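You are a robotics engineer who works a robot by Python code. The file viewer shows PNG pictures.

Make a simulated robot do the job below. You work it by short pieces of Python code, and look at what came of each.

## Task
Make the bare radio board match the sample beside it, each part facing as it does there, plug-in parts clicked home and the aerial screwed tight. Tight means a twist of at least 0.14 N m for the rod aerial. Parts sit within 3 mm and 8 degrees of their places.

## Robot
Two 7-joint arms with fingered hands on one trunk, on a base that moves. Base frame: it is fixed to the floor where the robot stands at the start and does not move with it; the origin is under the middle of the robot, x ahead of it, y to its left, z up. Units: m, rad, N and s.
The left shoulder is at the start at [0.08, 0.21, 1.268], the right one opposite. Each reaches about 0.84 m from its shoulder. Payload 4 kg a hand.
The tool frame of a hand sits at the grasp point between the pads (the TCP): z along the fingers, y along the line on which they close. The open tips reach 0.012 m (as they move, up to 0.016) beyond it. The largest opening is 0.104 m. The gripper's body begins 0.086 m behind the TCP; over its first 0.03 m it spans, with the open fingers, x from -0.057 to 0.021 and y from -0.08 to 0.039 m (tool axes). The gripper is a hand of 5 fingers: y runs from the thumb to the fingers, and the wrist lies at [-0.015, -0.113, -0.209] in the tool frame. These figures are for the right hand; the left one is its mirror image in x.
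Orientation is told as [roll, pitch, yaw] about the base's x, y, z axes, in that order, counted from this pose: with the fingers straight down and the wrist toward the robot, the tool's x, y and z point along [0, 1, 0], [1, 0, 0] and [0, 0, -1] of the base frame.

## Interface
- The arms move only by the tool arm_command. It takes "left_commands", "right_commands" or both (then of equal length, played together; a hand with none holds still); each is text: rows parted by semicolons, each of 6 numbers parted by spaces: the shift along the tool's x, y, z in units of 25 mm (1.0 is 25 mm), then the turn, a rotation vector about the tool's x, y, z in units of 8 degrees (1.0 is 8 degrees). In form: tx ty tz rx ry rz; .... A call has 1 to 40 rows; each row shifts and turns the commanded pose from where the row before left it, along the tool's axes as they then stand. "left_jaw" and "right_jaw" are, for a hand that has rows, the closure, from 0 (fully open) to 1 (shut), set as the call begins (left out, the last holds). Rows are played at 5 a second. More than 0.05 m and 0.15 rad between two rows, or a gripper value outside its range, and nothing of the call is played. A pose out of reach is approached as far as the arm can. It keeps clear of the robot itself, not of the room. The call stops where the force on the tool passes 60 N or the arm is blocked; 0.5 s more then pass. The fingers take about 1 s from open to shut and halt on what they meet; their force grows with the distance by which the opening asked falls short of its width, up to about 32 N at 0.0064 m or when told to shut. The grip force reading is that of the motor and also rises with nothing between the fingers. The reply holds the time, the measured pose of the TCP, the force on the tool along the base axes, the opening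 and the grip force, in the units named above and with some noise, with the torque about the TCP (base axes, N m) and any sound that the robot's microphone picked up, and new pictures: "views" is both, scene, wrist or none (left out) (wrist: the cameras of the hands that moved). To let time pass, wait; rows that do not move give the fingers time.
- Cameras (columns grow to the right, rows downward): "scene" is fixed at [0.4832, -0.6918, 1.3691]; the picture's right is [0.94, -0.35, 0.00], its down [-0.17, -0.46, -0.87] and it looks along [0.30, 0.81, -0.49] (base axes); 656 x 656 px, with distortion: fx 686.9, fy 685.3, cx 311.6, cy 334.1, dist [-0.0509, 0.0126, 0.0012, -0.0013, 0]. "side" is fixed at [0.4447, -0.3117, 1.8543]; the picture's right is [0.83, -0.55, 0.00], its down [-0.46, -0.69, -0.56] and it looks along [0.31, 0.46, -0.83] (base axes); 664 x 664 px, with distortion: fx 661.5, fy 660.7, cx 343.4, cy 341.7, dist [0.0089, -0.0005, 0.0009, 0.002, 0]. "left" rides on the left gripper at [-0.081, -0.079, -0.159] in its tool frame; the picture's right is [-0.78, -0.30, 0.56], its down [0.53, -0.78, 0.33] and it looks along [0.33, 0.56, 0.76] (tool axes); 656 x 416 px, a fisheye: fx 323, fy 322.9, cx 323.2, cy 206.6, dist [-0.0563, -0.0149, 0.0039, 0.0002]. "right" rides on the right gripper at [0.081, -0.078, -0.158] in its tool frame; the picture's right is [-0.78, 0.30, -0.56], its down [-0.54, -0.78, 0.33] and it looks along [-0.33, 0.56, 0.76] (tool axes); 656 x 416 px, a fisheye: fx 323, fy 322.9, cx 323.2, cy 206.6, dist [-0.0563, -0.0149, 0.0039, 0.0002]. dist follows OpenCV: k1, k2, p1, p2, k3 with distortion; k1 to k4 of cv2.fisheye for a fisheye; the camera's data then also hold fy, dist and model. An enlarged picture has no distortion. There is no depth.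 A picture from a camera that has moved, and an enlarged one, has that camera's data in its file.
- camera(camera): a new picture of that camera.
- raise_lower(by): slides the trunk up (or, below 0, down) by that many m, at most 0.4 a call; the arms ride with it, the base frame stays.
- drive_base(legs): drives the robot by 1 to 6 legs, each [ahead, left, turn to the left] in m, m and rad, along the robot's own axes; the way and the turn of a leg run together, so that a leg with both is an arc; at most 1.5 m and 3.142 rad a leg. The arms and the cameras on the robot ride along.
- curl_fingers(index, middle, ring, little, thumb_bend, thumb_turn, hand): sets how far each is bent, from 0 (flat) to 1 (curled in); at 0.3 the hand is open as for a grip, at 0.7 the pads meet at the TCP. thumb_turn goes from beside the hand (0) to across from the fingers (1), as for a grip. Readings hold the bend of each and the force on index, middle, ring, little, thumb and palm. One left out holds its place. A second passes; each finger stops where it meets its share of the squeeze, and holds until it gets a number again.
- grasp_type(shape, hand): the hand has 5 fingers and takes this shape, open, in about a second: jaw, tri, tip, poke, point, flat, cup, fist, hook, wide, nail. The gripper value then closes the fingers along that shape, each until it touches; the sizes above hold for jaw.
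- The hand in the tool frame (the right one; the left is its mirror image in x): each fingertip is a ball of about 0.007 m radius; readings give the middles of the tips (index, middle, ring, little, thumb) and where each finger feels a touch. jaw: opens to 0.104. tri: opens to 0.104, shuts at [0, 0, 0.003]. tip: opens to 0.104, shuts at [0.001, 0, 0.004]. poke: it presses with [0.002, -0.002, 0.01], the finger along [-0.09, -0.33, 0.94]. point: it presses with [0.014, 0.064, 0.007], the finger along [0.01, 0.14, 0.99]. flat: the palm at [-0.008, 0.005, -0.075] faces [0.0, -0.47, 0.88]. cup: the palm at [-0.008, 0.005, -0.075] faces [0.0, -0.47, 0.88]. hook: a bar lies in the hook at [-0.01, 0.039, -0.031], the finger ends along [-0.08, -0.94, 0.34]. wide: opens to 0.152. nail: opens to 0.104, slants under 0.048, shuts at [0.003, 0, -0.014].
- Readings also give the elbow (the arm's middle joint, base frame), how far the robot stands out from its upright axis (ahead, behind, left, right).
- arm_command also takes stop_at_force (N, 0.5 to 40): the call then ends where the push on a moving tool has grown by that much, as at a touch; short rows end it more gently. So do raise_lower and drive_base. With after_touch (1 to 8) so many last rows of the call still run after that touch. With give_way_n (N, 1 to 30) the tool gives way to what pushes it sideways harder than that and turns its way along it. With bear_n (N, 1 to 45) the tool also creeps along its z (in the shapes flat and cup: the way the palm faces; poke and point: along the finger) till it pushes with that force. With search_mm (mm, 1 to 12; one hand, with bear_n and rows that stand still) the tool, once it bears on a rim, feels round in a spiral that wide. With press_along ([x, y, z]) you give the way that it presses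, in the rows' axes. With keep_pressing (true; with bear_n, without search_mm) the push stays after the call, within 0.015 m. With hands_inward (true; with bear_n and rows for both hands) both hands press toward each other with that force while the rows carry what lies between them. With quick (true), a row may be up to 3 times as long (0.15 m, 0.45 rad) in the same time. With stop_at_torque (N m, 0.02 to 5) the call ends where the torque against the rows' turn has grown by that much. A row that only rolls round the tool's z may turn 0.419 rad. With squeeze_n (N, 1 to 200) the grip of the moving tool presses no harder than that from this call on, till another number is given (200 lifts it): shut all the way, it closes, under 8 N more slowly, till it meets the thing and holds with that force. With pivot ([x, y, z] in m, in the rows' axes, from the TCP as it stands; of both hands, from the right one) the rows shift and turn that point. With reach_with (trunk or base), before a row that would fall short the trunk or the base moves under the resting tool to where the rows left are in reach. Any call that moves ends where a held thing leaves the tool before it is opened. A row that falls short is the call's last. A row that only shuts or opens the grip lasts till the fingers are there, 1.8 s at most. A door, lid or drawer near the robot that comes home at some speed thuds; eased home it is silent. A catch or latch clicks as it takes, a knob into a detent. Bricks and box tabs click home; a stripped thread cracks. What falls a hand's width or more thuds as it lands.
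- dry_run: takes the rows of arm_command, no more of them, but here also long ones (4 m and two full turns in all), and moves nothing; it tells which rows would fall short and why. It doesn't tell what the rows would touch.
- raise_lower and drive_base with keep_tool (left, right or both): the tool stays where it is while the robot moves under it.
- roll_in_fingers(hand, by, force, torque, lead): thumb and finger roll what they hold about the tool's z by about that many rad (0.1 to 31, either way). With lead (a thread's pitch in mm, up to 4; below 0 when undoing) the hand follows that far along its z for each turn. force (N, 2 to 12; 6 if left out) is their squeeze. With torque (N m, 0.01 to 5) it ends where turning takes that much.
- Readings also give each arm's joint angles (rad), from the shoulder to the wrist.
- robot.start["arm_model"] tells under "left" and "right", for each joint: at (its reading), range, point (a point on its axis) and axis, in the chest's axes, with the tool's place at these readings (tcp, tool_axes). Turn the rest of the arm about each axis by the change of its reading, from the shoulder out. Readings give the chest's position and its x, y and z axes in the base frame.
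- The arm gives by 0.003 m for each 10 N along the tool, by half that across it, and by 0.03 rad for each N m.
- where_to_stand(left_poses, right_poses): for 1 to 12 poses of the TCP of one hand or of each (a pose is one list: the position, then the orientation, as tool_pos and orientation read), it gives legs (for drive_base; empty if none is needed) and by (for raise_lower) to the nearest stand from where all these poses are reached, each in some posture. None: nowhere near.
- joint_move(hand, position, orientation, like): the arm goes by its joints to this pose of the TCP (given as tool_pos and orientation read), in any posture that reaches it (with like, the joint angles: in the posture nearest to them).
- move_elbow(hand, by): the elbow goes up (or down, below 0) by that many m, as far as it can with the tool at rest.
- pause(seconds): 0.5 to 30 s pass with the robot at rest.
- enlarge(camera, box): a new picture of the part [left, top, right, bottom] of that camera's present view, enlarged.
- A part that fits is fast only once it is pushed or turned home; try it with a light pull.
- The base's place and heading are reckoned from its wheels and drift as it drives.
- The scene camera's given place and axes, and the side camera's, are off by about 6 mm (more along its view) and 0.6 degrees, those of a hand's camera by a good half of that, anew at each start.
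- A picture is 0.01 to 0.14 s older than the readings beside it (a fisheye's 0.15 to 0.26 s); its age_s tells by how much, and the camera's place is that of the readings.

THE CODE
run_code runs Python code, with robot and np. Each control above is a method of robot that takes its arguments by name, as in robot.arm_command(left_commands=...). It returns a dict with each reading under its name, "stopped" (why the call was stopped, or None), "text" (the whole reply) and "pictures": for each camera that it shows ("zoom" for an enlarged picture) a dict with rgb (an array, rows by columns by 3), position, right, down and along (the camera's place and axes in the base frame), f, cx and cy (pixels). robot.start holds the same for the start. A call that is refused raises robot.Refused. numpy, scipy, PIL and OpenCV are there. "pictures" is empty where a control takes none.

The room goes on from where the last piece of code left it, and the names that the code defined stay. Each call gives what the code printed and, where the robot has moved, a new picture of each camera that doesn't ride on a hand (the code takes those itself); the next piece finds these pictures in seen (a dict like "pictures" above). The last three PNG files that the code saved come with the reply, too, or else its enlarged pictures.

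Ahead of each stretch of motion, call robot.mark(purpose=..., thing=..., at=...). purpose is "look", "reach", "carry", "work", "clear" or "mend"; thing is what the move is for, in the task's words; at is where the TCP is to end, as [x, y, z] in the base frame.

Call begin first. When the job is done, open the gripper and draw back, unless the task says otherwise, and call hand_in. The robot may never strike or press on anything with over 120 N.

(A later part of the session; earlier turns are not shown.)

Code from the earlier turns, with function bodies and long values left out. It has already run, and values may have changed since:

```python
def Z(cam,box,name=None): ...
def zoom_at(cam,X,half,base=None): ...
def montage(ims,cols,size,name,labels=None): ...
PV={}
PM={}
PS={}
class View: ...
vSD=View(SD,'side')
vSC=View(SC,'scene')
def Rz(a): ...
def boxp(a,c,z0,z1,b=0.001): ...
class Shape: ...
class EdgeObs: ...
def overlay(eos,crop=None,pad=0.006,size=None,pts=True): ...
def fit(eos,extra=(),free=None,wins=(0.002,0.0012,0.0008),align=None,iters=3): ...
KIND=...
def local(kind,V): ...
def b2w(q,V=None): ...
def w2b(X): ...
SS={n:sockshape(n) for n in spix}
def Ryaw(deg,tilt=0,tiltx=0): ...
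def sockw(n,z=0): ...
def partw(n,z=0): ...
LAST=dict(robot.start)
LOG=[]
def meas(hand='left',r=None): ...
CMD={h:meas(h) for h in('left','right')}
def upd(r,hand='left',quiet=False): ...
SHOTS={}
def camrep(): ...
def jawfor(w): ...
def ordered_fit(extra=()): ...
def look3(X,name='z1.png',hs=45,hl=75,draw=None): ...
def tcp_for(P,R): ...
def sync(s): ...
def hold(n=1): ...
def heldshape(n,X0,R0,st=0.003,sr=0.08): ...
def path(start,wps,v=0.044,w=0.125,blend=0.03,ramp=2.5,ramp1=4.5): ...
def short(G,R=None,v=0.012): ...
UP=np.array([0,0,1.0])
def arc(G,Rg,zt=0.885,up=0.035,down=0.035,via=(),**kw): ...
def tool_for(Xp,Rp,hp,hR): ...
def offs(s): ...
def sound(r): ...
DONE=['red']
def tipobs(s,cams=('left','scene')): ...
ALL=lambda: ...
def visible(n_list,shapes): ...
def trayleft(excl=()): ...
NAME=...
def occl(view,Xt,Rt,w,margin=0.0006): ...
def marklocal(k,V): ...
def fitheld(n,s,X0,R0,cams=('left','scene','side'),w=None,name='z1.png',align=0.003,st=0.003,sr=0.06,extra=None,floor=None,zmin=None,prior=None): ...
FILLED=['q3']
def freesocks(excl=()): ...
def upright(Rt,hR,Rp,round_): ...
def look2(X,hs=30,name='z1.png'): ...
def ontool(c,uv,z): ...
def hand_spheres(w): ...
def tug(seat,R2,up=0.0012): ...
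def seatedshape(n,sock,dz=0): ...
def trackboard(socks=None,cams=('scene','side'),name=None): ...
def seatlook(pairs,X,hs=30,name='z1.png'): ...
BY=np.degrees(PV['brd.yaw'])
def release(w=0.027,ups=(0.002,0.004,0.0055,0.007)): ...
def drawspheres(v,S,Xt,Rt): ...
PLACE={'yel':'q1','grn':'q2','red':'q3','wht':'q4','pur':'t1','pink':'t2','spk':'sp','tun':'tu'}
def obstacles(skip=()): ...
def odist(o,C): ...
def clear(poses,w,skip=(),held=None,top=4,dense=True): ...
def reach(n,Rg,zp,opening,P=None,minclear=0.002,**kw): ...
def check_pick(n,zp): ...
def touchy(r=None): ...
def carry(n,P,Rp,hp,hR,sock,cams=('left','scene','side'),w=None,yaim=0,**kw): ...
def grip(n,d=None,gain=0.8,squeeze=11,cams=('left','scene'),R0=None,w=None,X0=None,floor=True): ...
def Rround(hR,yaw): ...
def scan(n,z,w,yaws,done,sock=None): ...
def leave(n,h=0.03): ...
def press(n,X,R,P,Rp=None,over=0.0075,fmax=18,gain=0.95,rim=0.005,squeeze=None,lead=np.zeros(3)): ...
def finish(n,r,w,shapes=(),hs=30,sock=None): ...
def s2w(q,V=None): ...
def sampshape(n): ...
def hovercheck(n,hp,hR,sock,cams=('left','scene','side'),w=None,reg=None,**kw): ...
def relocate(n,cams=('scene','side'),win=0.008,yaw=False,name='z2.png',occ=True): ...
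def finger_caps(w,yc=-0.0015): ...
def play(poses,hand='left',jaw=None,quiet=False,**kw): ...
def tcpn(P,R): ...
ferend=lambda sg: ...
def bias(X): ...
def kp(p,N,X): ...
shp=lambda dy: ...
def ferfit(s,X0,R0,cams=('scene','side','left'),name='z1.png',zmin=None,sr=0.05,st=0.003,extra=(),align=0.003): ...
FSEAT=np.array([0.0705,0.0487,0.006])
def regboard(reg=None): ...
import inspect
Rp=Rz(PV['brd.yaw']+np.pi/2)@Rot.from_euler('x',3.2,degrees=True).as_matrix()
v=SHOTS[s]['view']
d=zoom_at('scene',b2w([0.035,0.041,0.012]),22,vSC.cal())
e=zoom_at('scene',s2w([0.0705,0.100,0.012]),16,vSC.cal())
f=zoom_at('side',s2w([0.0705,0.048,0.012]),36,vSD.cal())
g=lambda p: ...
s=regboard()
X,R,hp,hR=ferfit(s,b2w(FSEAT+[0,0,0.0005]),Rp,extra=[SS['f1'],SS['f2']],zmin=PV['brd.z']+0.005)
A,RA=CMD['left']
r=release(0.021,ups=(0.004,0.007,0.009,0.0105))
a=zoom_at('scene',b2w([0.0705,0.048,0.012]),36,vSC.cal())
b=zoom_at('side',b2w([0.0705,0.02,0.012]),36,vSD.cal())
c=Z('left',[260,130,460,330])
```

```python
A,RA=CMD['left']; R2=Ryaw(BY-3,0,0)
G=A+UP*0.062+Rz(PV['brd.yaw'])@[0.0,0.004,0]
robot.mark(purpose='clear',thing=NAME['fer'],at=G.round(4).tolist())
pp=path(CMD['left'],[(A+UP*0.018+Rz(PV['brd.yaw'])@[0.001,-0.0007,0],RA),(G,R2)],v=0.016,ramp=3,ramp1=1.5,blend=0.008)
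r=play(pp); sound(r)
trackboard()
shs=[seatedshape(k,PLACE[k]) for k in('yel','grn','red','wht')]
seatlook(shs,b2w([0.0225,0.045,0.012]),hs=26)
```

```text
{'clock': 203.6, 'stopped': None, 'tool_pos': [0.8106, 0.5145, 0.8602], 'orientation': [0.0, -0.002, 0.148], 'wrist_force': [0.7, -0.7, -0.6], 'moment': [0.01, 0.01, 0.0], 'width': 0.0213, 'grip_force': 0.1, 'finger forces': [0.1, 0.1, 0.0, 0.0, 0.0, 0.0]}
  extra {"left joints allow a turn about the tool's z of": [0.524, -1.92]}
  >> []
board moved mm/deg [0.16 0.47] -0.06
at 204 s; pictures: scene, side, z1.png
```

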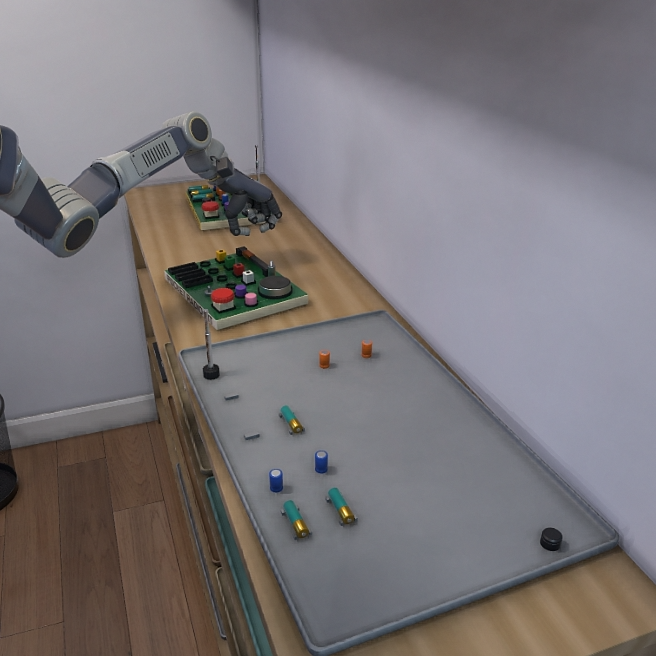

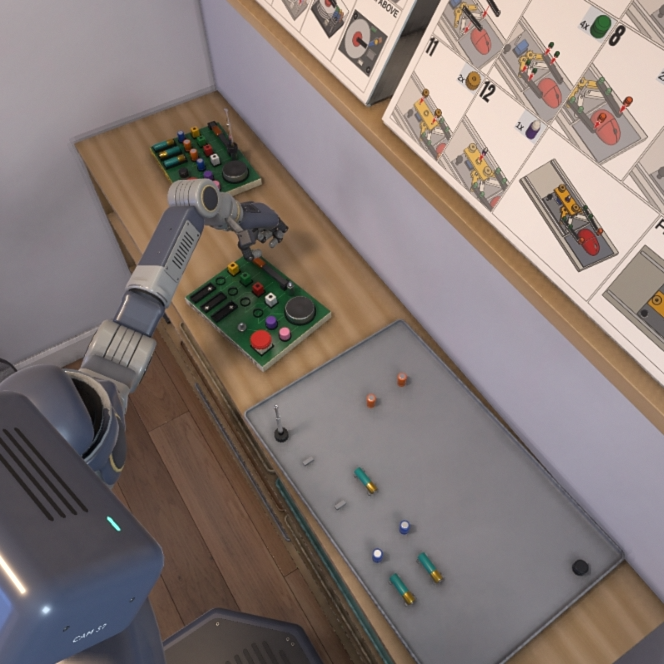

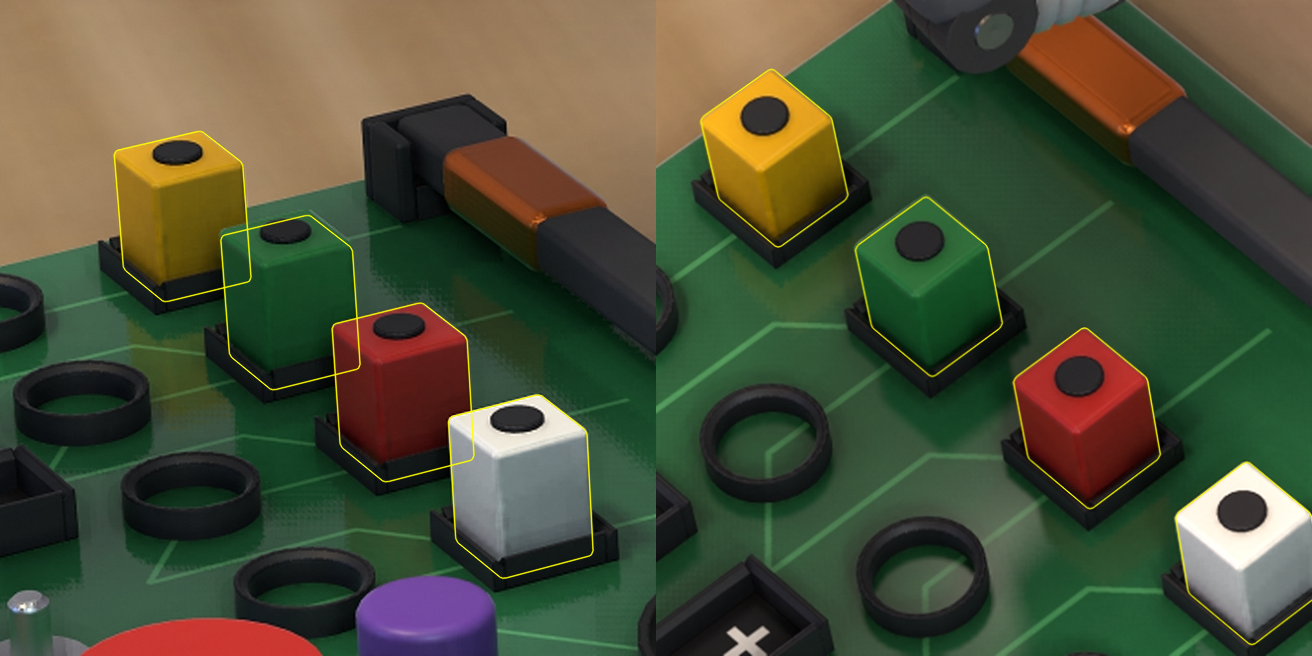

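```python
def heightcheck(n,sock=None,dz=0,cams=('scene','side'),zmin=0.0075,hs=16,show=None):
    sock=sock or PLACE[n]
    for a,sg in(('K.x',0.0003),('K.y',0.0003),('K.z',0.002)): PV[a]=0.;PM[a]=0.;PS[a]=sg
    sh=Shape(n,lambda V:b2w(local(KIND[n],V)+[V['s_'+sock+'.x']+V['K.x'],V['s_'+sock+'.y']+V['K.y'],dz+V['K.z']],V),['K.x','K.y','K.z'])
    es=[EdgeObs(View(zoom_at(c,sh.fn(PV).mean(0),hs,{'scene':vSC,'side':vSD}[c].cal()),c),sh,keep=lambda p,N,X:X[:,2]>PV['brd.z']+zmin,step=0.0007,minG=0.5) for c in cams]
    fit(es,free=['K.x','K.y','K.z'],wins=(0.0015,0.001,0.0006))
    print(n,'offset mm',[round(PV[a]*1e3,2) for a in('K.x','K.y','K.z')]); return es
ims=[]
for n in('yel','grn','red','wht'):
    es=heightcheck(n); ims+=[overlay([e],True,size=260) for e in es]
montage(ims,4,260,'z2.png')
s=regboard(); Xt,Rt=offs(s)
X,R,_,_=ferfit(s,b2w(FSEAT+[0,0,0.0005]),Rz(PV['brd.yaw']+np.pi/2),extra=[SS['f1'],SS['f2']],zmin=PV['brd.z']+0.005,cams=('scene','side'),sr=0.01)
for sg in(1,-1): print((w2b(X+R@[sg*0.0596,0,0])*1e3).round(1))
```

```text
yel offset mm [np.float64(-0.11), np.float64(-0.09), np.float64(-0.14)]
grn offset mm [np.float64(-0.13), np.float64(-0.08), np.float64(0.75)]
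red offset mm [np.float64(-0.1), np.float64(-0.13), np.float64(0.01)]
wht offset mm [np.float64(-0.01), np.float64(-0.05), np.float64(0.09)]
shot [0.81   0.5137 0.8601] actual-cmd mm [-0.4 -1.   1.7] rot [ 0.15 -0.19 -0.15]
bar centre [0.8074 0.5131 0.8087] roll,pitch,yaw [ -0.    -0.69 101.79] in tool [-0.4 -2.8 51.4] sd [0.1, 0.37, 0.19]
[ 70.4 108.5   7.2]
[ 71.  -10.7   5.8]
at 204 s; pictures: z2.png, z1.png
```

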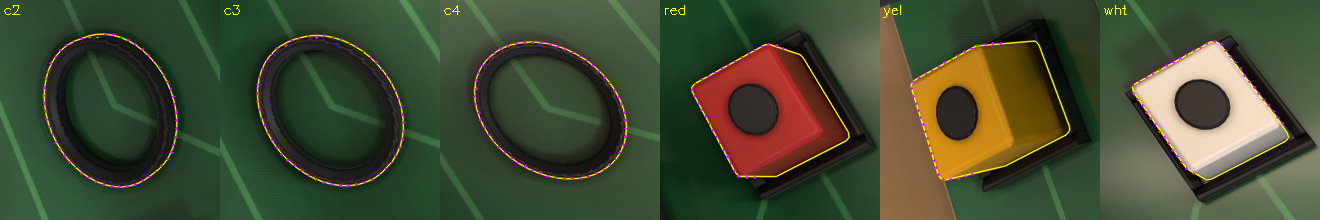

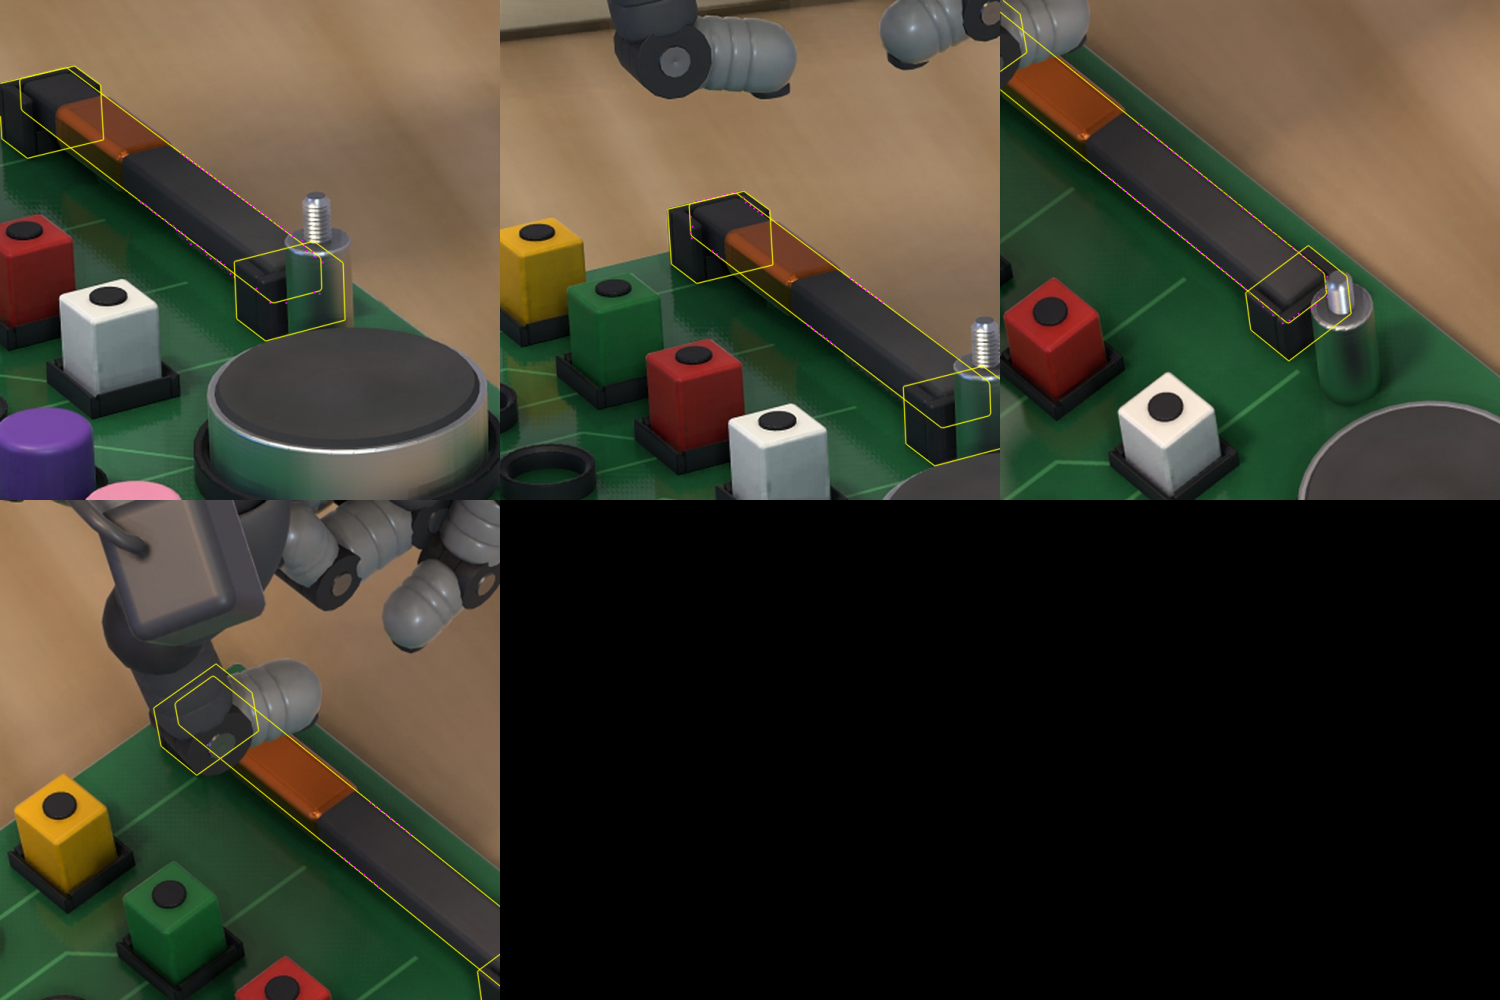

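```python
POKE=np.array([-0.002,-0.002,0.010])
Rk=Ryaw(BY-3,0,0); top=b2w([0.0706,0.052,0.0148]); G=top-Rk@POKE
robot.mark(purpose='reach',thing=NAME['fer'],at=G.round(4).tolist())
r=robot.grasp_type(shape='poke',hand='left'); upd(r); print(r['left_fingertips'])
tip=np.array(r['left_fingertips'][0]); G=top+UP*0.0072-Rk@tip+[0.0007,0.001,0]; print(G)
r=play(path(CMD['left'],[(G+UP*0.006,Rk)],v=0.014,ramp=1.5,ramp1=2.5)); sound(r)
Xt,Rt=meas(); print('tip on board',(w2b(Xt+Rt@np.array(r['left_fingertips'][0]))*1e3).round(1))
a=zoom_at('scene',top+UP*0.005,26,vSC.cal()); b=zoom_at('side',top+UP*0.005,26,vSD.cal()); c=Z('left',[250,120,430,300])
montage([g(x) for x in(a,b,c)],3,520,'z1.png')
```

```text
{'clock': 205.2, 'stopped': None, 'tool_pos': [0.8105, 0.5145, 0.8601], 'orientation': [0.0, -0.004, 0.148], 'wrist_force': [0.3, 0.1, 0.6], 'moment': [-0.03, -0.04, 0.0], 'width': 0.0, 'grip_force': 0.1, 'finger forces': [0.1, 0.1, 0.0, 0.1, 0.0, 0.0]}
[[-0.0008, 0.0065, 0.0047], [0.0087, -0.0032, -0.0412], [0.0248, -0.0066, -0.0505], [0.0386, -0.0088, -0.0547], [-0.0107, 0.0016, -0.038]]
[0.8009 0.5169 0.8289]
{'clock': 206.5, 'stopped': None, 'tool_pos': [0.8005, 0.5159, 0.8354], 'orientation': [0.0, -0.004, 0.148], 'wrist_force': [-0.3, 0.5, 0.6], 'moment': [0.02, -0.04, -0.02], 'width': 0.0, 'grip_force': 0.0, 'finger forces': [0.0, 0.0, 0.0, 0.1, 0.0, 0.0]}
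  extra {"left joints allow a turn about the tool's z of": [0.524, -2.094]}
  >> []
tip on board [63.4 50.1 30. ]
at 206 s; pictures: scene, side, z1.png
```

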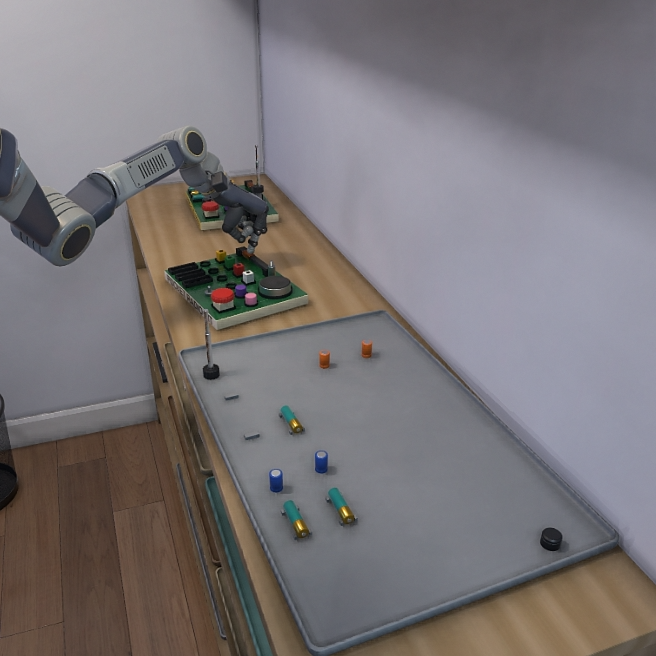

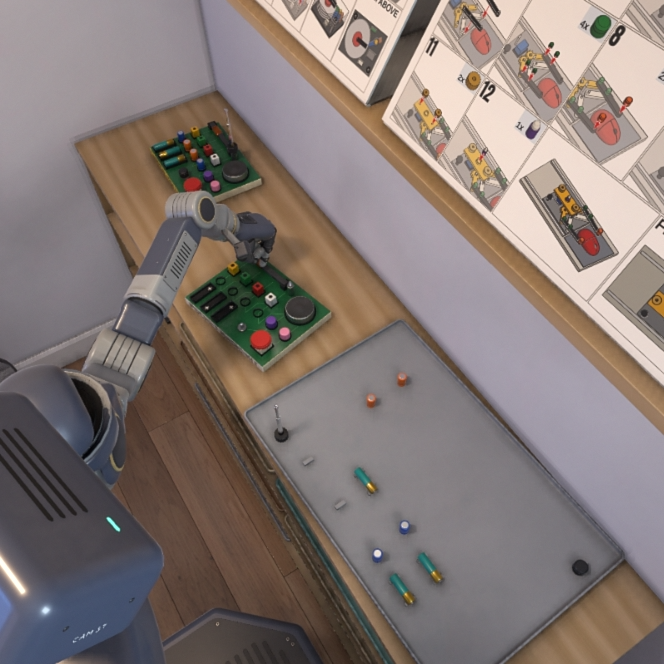

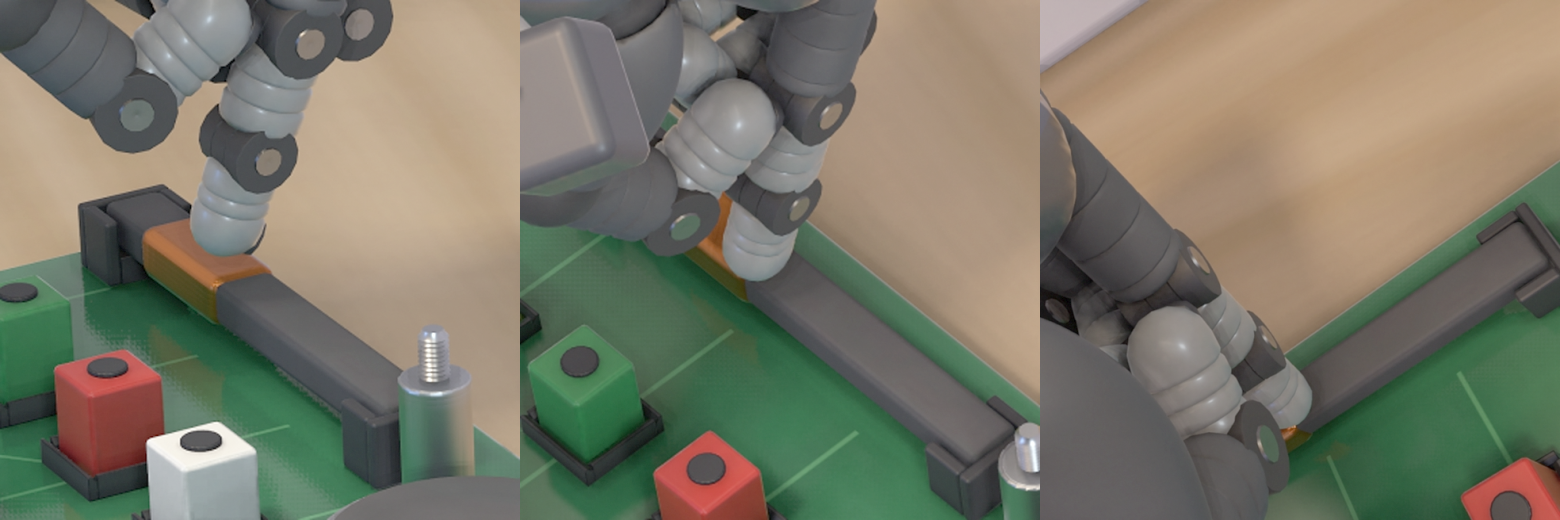

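```python
tip=np.array(r['left_fingertips'][0]); print(tip); PK=tip.copy()
A,RA=CMD['left']; cur=Xt+Rt@tip; tgt=b2w([0.0708,0.052,0.0148+0.007]); d=tgt-cur; print(d)
A2=A+np.r_[d[:2],0]; h=-d[2]
pp=[(A+np.r_[d[:2]*0.5,-0.001],RA),(A+np.r_[d[:2]*0.9,-0.003],RA),(A2-UP*0.005,RA)]+[(A2-UP*x,RA) for x in np.arange(0.007,h+0.013,0.002)]
robot.mark(purpose='work',thing=NAME['fer'],at=(A2-UP*h).round(4).tolist())
r=play(pp,stop_at_force=17); sound(r)
Xt,Rt=meas(); print('tip on board',(w2b(Xt+Rt@np.array(r['left_fingertips'][0]))*1e3).round(1),r['left_fingertips'][0])
a=zoom_at('scene',top+UP*0.005,30,vSC.cal()); b=zoom_at('side',top+UP*0.005,30,vSD.cal()); c=Z('left',[250,120,430,300])
montage([g(x) for x in(a,b,c)],3,520,'z1.png')
```

```text
[-0.003  -0.0009  0.0032]
[ 0.0068  0.0033 -0.0082]
{'clock': 209.2, 'stopped': None, 'tool_pos': [0.8091, 0.5199, 0.8267], 'orientation': [0.004, -0.016, 0.147], 'wrist_force': [-0.4, 0.8, 14.6], 'moment': [-0.04, -0.02, 0.0], 'width': 0.0, 'grip_force': 0.0, 'finger forces': [15.5, 0.0, 0.0, 0.0, 0.0, 0.1]}
  extra {'left_touch': [[-0.003, -0.0005, 0.0104], None, None, None, None], "left joints allow a turn about the tool's z of": [0.524, -1.92]}
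  >> []
tip on board [72.  52.2 23. ] [-0.0032, -0.0016, 0.0015]
at 209 s; pictures: scene, side, z1.png
```

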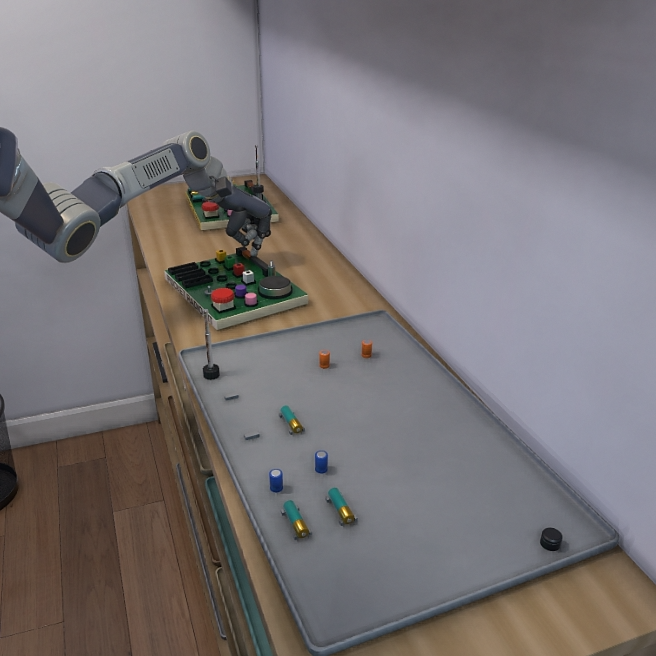

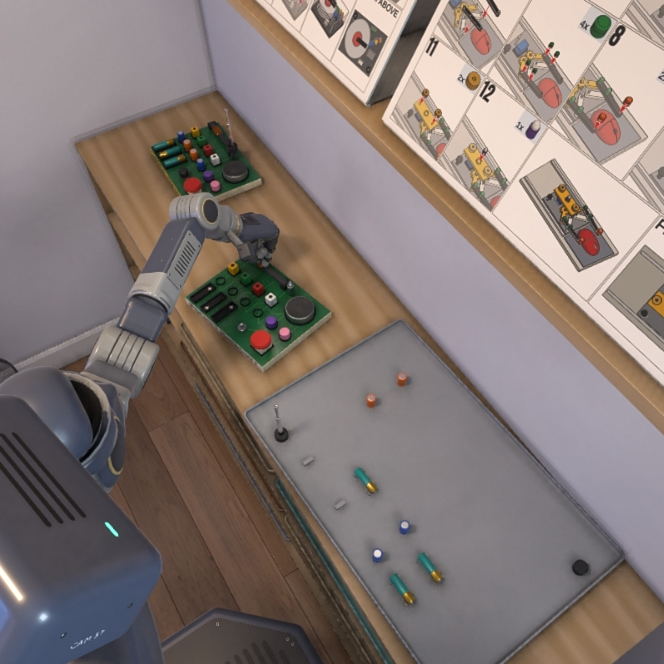

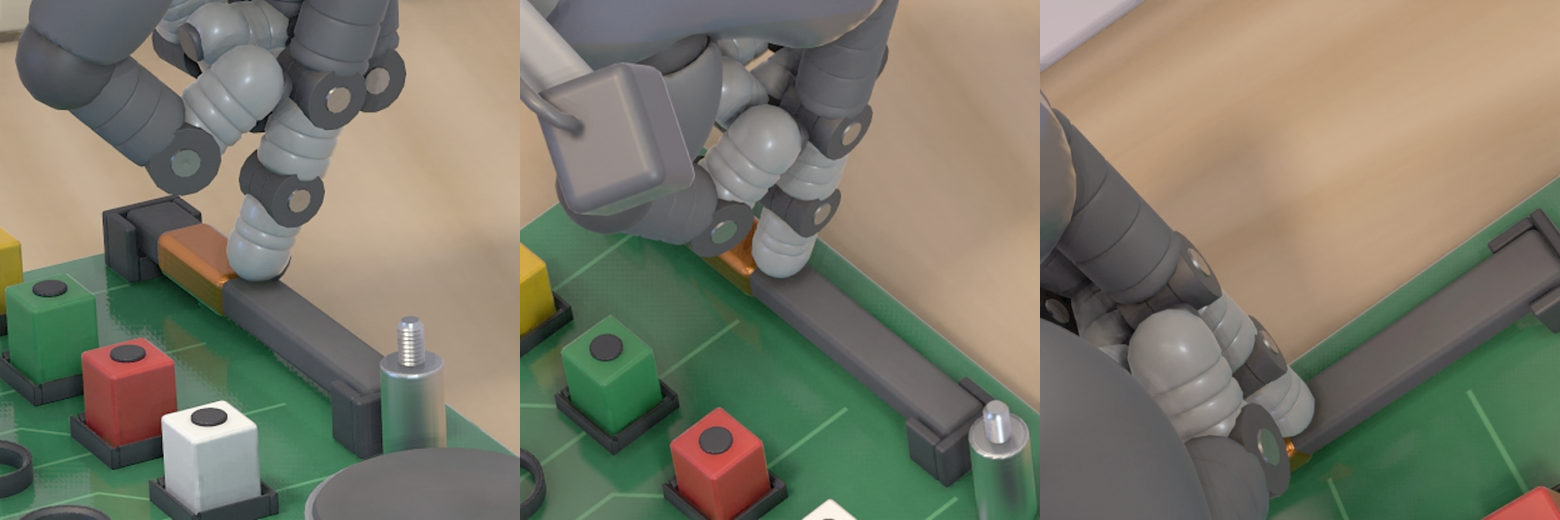

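```python
def avgzoom(cam,X,hs,base,n=6):
    ps=[zoom_at(cam,X,hs,base) for i in range(n)]; p=dict(ps[0]); p['rgb']=np.mean([q['rgb'].astype(float) for q in ps],0); return p
g2=lambda p,ga=0.5:np.clip(300*(p['rgb']/255.)**ga-20,0,255).astype(np.uint8)
ims=[]
for f in(b2w,s2w):
    for cam,base in(('scene',vSC),('side',vSD)):
        for y in(0.104,-0.007):
            X=f([0.0705,y,0.011]); dist=np.linalg.norm(X-base.pose()[1]); hs=max(8,0.017*680/dist)
            ims.append(g2(avgzoom(cam,X,hs,base.cal())))
montage(ims,4,400,'z1.png')
```

```text
at 209 s; pictures: z1.png
```

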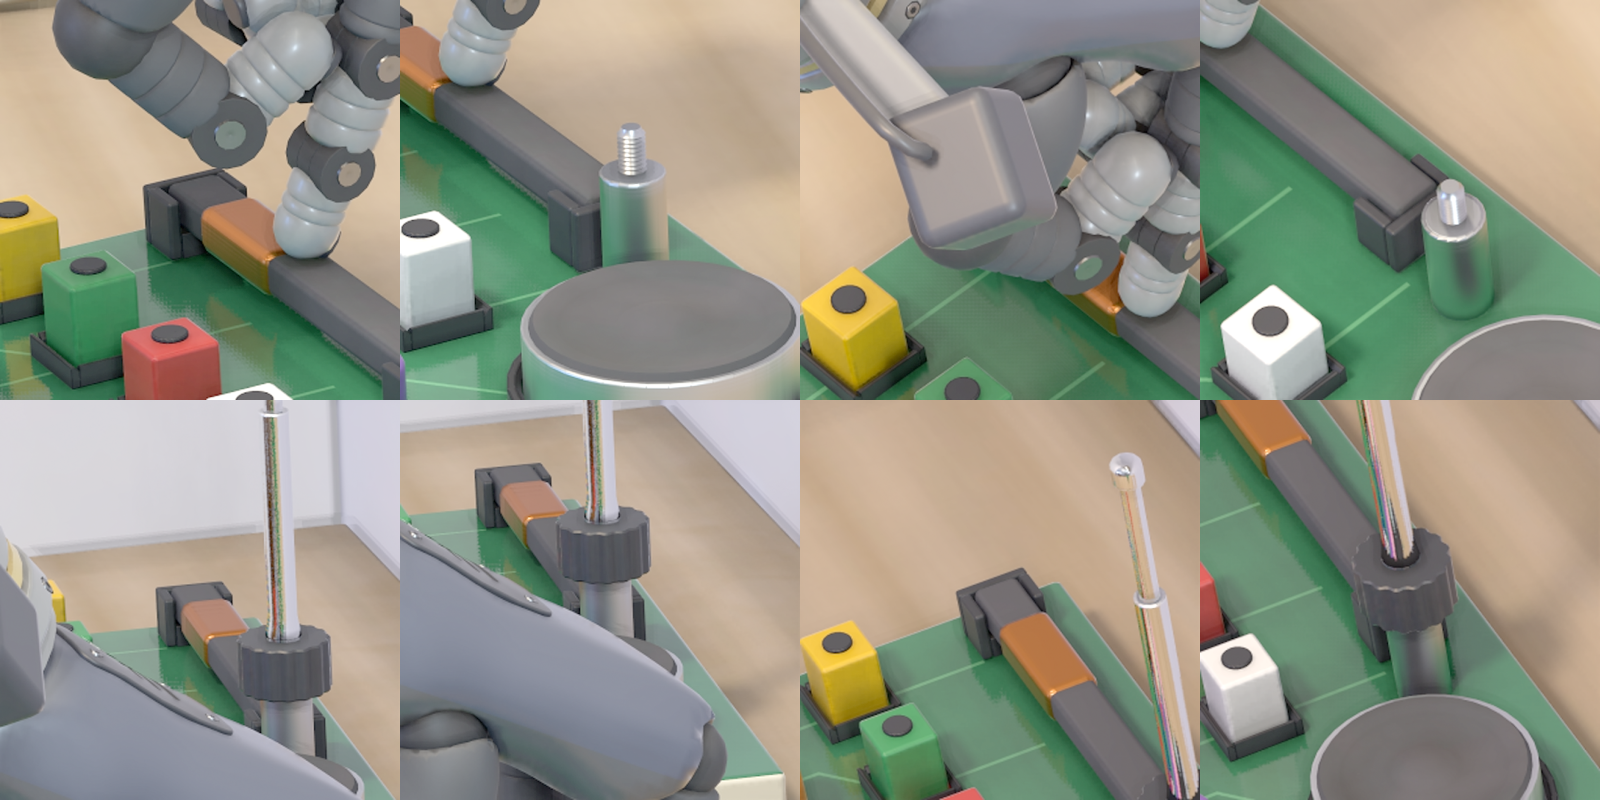

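```python
for a,v0,sg in(('C.l',0.030,0.003),('C.w',0.0135,0.001),('C.t',0.0095,0.001),('C.x',0.0705,0.001),('C.y',0.0735,0.003),('C.z',0.0052,0.002),('D.x',0.0705,0.001),('D.y',0.0735,0.003),('D.z',0.0052,0.002)): PV[a]=v0;PM[a]=v0;PS[a]=sg
def coil(p,f): return Shape('coil',lambda V:f(boxp(V['C.w'],V['C.l'],0,V['C.t'],0.001)+[V[p+'.x'],V[p+'.y'],V[p+'.z']],V),['C.l','C.w','C.t',p+'.x',p+'.y',p+'.z'])
cS,cB=coil('C',s2w),coil('D',b2w)
def av(cam,sh):
    base={'scene':vSC,'side':vSD}[cam]; p=avgzoom(cam,sh.fn(PV).mean(0),20,base.cal(),4); p['rgb']=p['rgb'].round().astype(np.uint8); return View(p,cam)
eS=[EdgeObs(av(c,cS),cS,step=0.0008,minG=0.6) for c in('scene','side')]
eB=[EdgeObs(av('scene',cB),cB,step=0.0008,minG=0.6)]
fr=['C.l','C.w','C.t','C.x','C.y','C.z']
fit(eS,free=fr,wins=(0.002,0.0012,0.0007)); print({a:round(PV[a]*1e3,2) for a in fr})
montage([overlay([e],True,size=500) for e in eS+eB],3,500,'z1.png')
```

```text
{'C.l': np.float64(33.2), 'C.w': np.float64(13.94), 'C.t': np.float64(9.58), 'C.x': np.float64(70.12), 'C.y': np.float64(73.73), 'C.z': np.float64(5.83)}
at 209 s; pictures: z1.png
```

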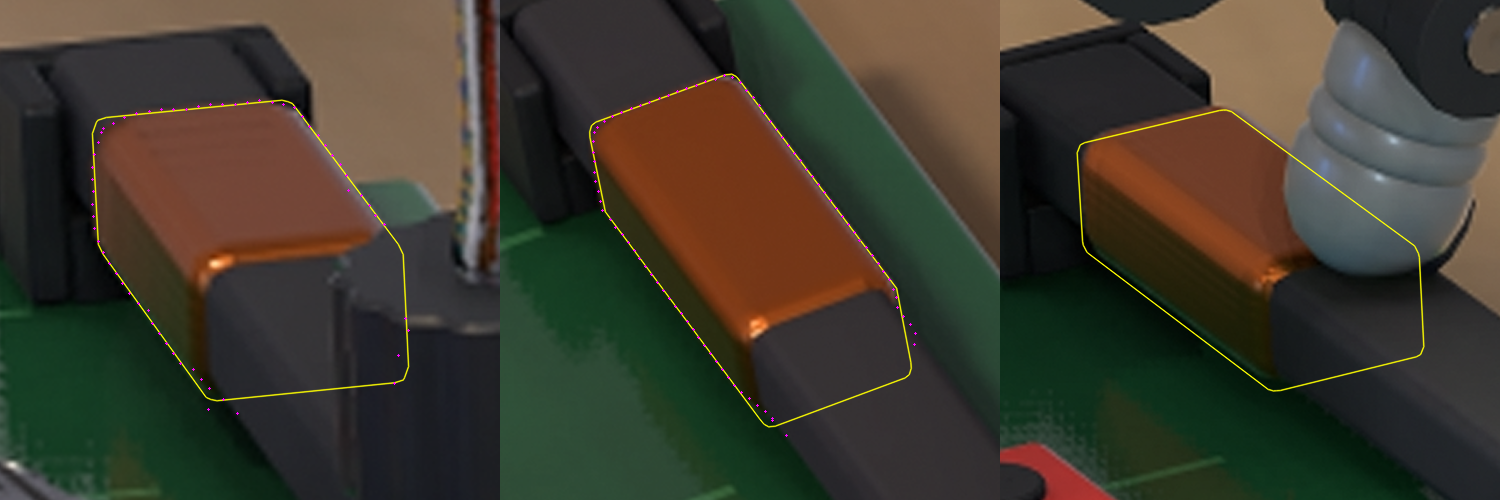

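```python
for a in 'xyz': PV['D.'+a]=PM['D.'+a]=PV['C.'+a]
PS['D.y']=0.0003; PS['D.x']=0.0004
e=eB[0]; e.keep=lambda p,N,X:((w2b(X)[:,0]<0.066)&(w2b(X)[:,1]>0.060))|(w2b(X)[:,1]>0.086)
fit(eB,free=['D.x','D.y','D.z'],wins=(0.0015,0.001,0.0006)); print({a:round(PV[a]*1e3,2) for a in['D.x','D.y','D.z','C.x','C.y','C.z']})
montage([overlay([e],True,size=500) for e in eB],1,500,'z1.png')
```

```text
{'D.x': np.float64(70.66), 'D.y': np.float64(73.58), 'D.z': np.float64(5.56), 'C.x': np.float64(70.12), 'C.y': np.float64(73.73), 'C.z': np.float64(5.83)}
at 209 s; pictures: z1.png
```

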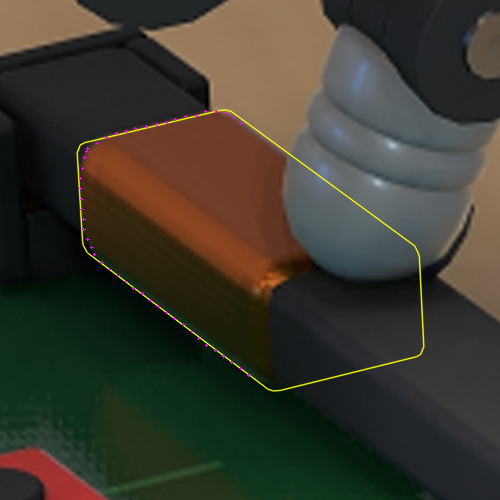

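```python
A,RA=CMD['left']; Xt,Rt=meas(); print(A-Xt)
G=np.r_[A[:2],Xt[2]+0.016]
robot.mark(purpose='clear',thing=NAME['fer'],at=G.round(4).tolist())
r=play(path(CMD['left'],[(G,RA)],v=0.012,ramp=1.5,ramp1=1.2)); sound(r)
def coilz(cams=('scene',)):
    es=[EdgeObs(av(c,cB),cB,step=0.0008,minG=0.6) for c in cams]
    for e in es: e.keep=lambda p,N,X:((w2b(X)[:,0]<0.066)&(w2b(X)[:,1]>0.060))|(w2b(X)[:,1]>0.086)
    fit(es,free=['D.x','D.y','D.z'],wins=(0.0015,0.001,0.0006)); print({a:round(PV[a]*1e3,2) for a in['D.x','D.y','D.z']})
    montage([overlay([e],True,size=500) for e in es],len(es),500,'z1.png')
coilz()
```

```text
[-0.0014  0.0003 -0.0128]
{'clock': 210.5, 'stopped': None, 'tool_pos': [0.8066, 0.5199, 0.8446], 'orientation': [0.0, -0.003, 0.149], 'wrist_force': [0.0, 0.3, 0.1], 'moment': [0.01, -0.04, 0.0], 'width': 0.0, 'grip_force': 0.1, 'finger forces': [0.0, 0.0, 0.0, 0.0, 0.0, 0.0]}
  extra {"left joints allow a turn about the tool's z of": [0.524, -1.92]}
  >> []
{'D.x': np.float64(70.69), 'D.y': np.float64(73.57), 'D.z': np.float64(5.6)}
at 210 s; pictures: scene, side, z1.png
```

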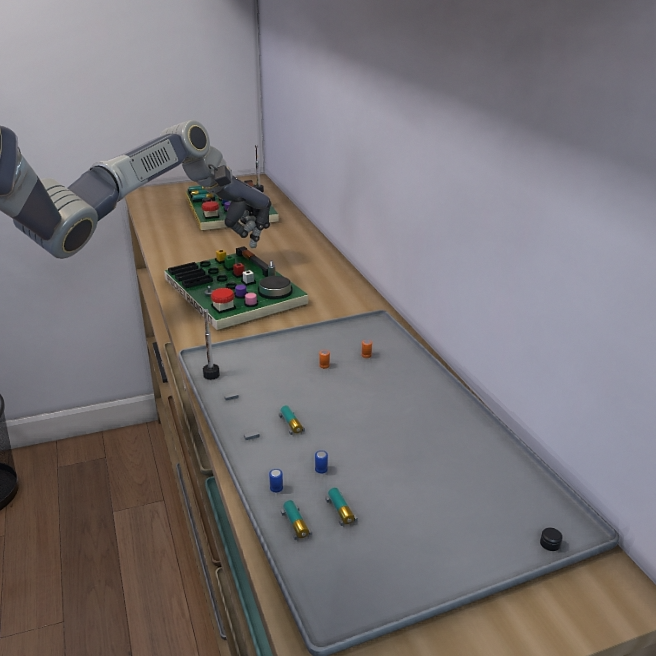

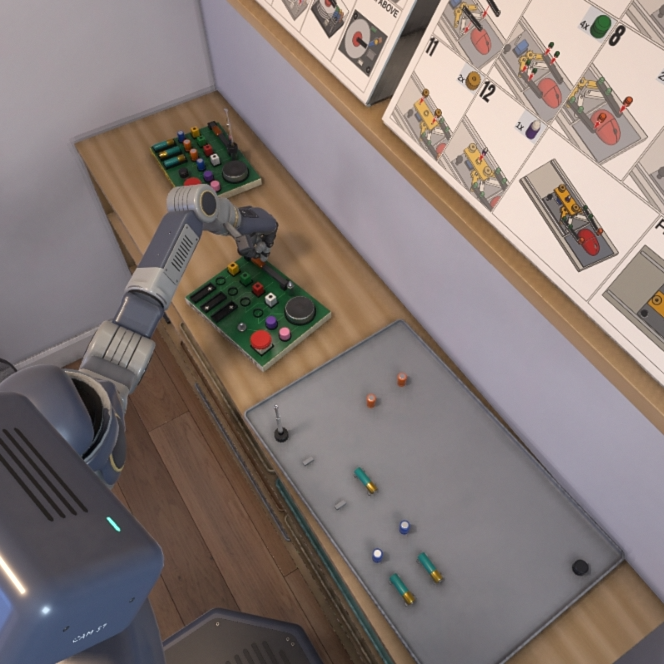

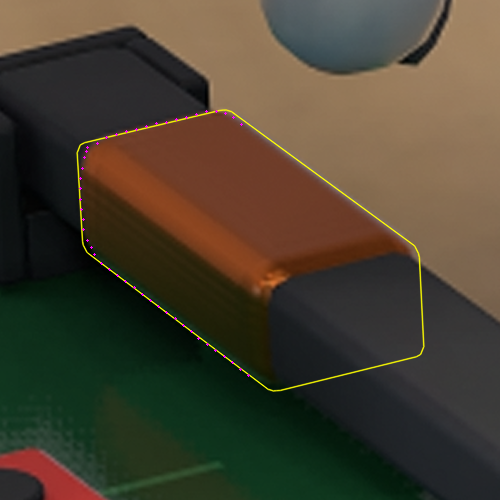

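```python
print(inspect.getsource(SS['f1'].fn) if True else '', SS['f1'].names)
Xc=w2b(SS['f1'].fn(PV)); print(Xc.min(0),Xc.max(0))
res={}
ims=[]
for tag,f,p in(('smp',s2w,'C'),('brd',b2w,'D')):
    for a in('G.x','G.y','G.z'): PV[a]=PM[a]=0.; PS[a]=0.001
    PS['G.y']=0.0002
    sh=Shape('clip',lambda V,f=f:f(Xc+[V['G.x'],V['G.y'],V['G.z']],V),['G.x','G.y','G.z'])
    inv=(lambda X:(X-s2w([0,0,0]))@Rz(PV['smp.yaw'])) if tag=='smp' else w2b
    e=EdgeObs(av('scene',sh),sh,step=0.0006,minG=0.6,keep=lambda p_,N,X,inv=inv:(inv(X)[:,2]>0.006)&((inv(X)[:,1]>0.106)|(inv(X)[:,0]<0.064)))
    fit([e],free=['G.x','G.y','G.z'],wins=(0.0015,0.001,0.0006)); gz=[round(PV[a]*1e3,2) for a in('G.x','G.y','G.z')]
    c=coil(p,f); PS[p+'.y']=0.0002; PM[p+'.y']=0.0736; PS[p+'.x']=0.001
    e2=EdgeObs(e.v,c,step=0.0006,minG=0.6,keep=lambda p_,N,X,inv=inv:((inv(X)[:,0]<0.066)&(inv(X)[:,1]>0.062))|(inv(X)[:,1]>0.086))
    fit([e2],free=[p+'.x',p+'.y',p+'.z'],wins=(0.0012,0.0008,0.0006)); print(tag,'clip',gz,'coil',[round(PV[p+'.'+a]*1e3,2) for a in'xyz'])
    ims.append(overlay([e,e2],True,size=700,pad=0.002))
montage(ims,2,700,'z1.png')
```

```text
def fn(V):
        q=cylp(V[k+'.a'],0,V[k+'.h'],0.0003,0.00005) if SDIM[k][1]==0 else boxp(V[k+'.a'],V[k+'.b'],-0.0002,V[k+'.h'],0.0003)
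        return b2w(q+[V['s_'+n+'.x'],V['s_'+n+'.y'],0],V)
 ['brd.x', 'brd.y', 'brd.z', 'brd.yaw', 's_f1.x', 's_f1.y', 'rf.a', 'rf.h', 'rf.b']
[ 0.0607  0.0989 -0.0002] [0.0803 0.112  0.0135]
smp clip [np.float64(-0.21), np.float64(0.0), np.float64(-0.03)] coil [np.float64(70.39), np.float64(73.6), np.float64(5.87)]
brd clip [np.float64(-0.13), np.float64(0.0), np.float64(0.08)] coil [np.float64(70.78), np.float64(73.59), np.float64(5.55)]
at 210 s; pictures: z1.png
```

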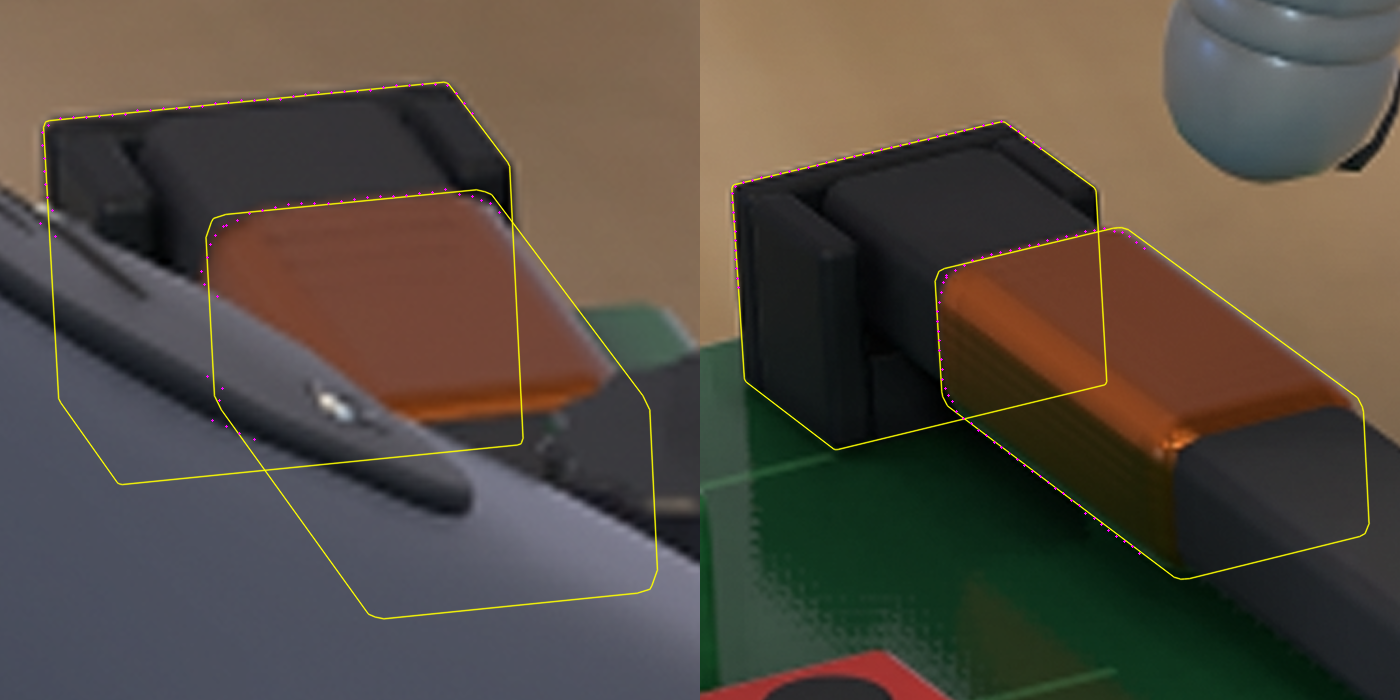

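```python
DONE.append('fer'); FILLED+=['f1','f2']
print(PV['can.h'])
def poke_to(top,Rk,thing,hover=0.005,off=(0,0,0),purpose='reach',via=()):
    G=top+UP*(0.0087+hover)-Rk@PK+off
    robot.mark(purpose=purpose,thing=thing,at=G.round(4).tolist())
    r=play(path(CMD['left'],list(via)+[(G+UP*0.003,Rk),(G,Rk)],v=0.025,ramp=1.5,ramp1=2.5,blend=0.01),quiet=True)
    Xt,Rt=meas(); print('tip on board',(w2b(Xt+Rt@np.array(r['left_fingertips'][0]))*1e3).round(1),'aim',(w2b(top)*1e3).round(1)); return r
def poke_press(top,thing,over=0.0095,fmax=13,purpose='work'):
    A,RA=CMD['left']; Xt,Rt=meas(); cur=Xt+Rt@np.array(LAST['left_fingertips'][0]); d=top+UP*0.0085-cur; h=-d[2]; A2=A+np.r_[0.6*d[:2],0]
    robot.mark(purpose=purpose,thing=thing,at=(A2-UP*h).round(4).tolist())
    r=play([(A2-UP*x,RA) for x in np.arange(0.002,h+over,0.002)],stop_at_force=fmax); sound(r); return r
top=sockw('q2',PV['can.h']+0.0015); Rk=Ryaw(BY-8,0,0)
poke_to(top,Rk,NAME['grn'],purpose='mend')
r=poke_press(top,NAME['grn'],purpose='mend')
es=heightcheck('grn',cams=('scene',)); montage([overlay([e],True,size=500,pad=0.015) for e in es],1,500,'z1.png')
```

```text
0.02086779275970896
tip on board [22.  58.3 37.6] aim [22.5 59.7 22.4]
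{'clock': 213.8, 'stopped': None, 'tool_pos': [0.759, 0.5162, 0.8331], 'orientation': [0.002, -0.009, 0.07], 'wrist_force': [1.7, 0.1, 9.9], 'moment': [-0.04, -0.03, 0.0], 'width': 0.0, 'grip_force': 0.1, 'finger forces': [9.1, 0.0, 0.0, 0.1, 0.0, 0.0]}
  extra {'left_touch': [[-0.0049, 0.002, 0.01], None, None, None, None], "left joints allow a turn about the tool's z of": [0.698, -2.443], 'heard': 'snap'}
  >> ['heard: snap']
grn offset mm [np.float64(-0.06), np.float64(0.02), np.float64(-0.28)]
at 214 s; pictures: scene, side, z1.png
```

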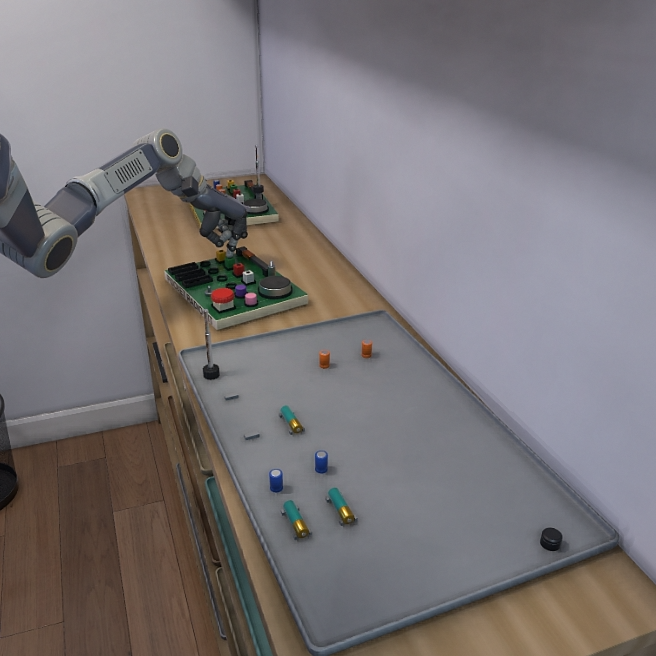

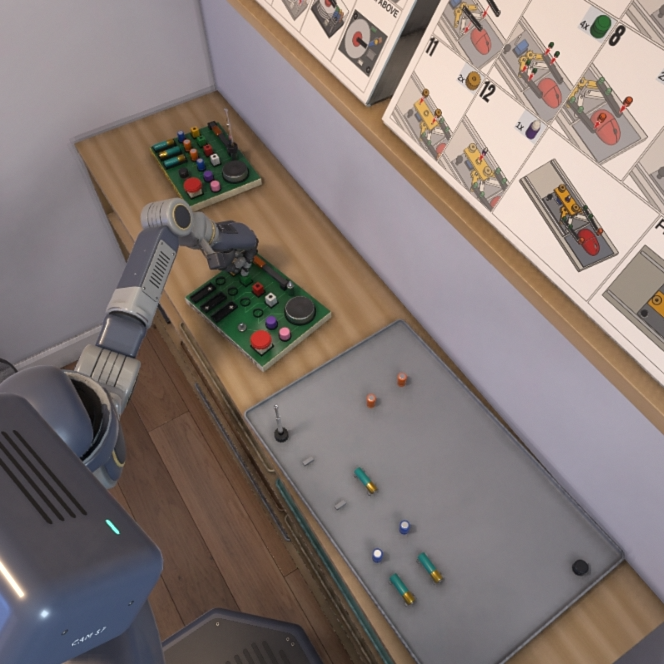

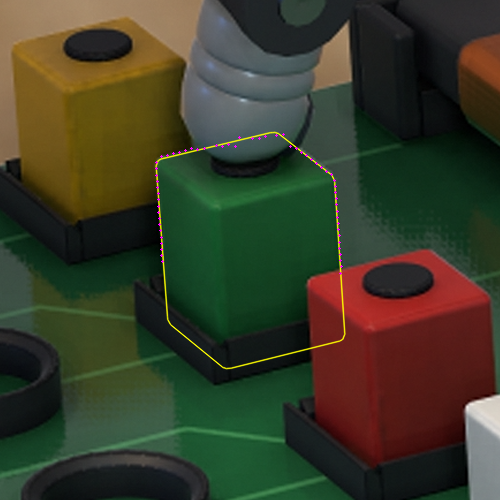

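```python
for l in LOG:
    if l.get('left_shape')=='tip' and 0.04<l['left_width']<0.07: print(l['clock'],l['left_width'],l['left_fingertips'][0],l['left_fingertips'][4],l['left_grip_force'])
a=zoom_at('side',s2w([-0.0595,0.065,0.01]),34,vSD.cal()); b=zoom_at('side',b2w([-0.0595,0.065,0.01]),38,vSD.cal()); c=zoom_at('side',partw('bat2',0.007)*0.5+partw('bat3',0.007)*0.5,48,vSD.cal())
montage([g(x) for x in(a,b,c)],3,520,'z1.png')
```

```text
90.0 0.0496 [0.0, 0.0309, 0.0041] [0.0002, -0.0341, 0.003] 12.3
94.6 0.0488 [0.0, 0.0309, 0.0041] [0.0011, -0.0334, 0.0036] 12.3
97.0 0.0493 [0.0, 0.0309, 0.0041] [0.0, -0.0347, 0.0027] 11.9
98.3 0.0658 [0.0, 0.0405, 0.0038] [0.0, -0.0426, 0.0032] 0.0
99.3 0.0655 [0.0, 0.0405, 0.0038] [-0.0002, -0.0414, 0.003] 0.1
141.6 0.0511 [-0.0004, 0.0325, 0.004] [0.0005, -0.0336, 0.0029] 0.1
142.1 0.0515 [-0.0004, 0.0325, 0.004] [0.0006, -0.0345, 0.0025] 0.1
at 214 s; pictures: z1.png
```

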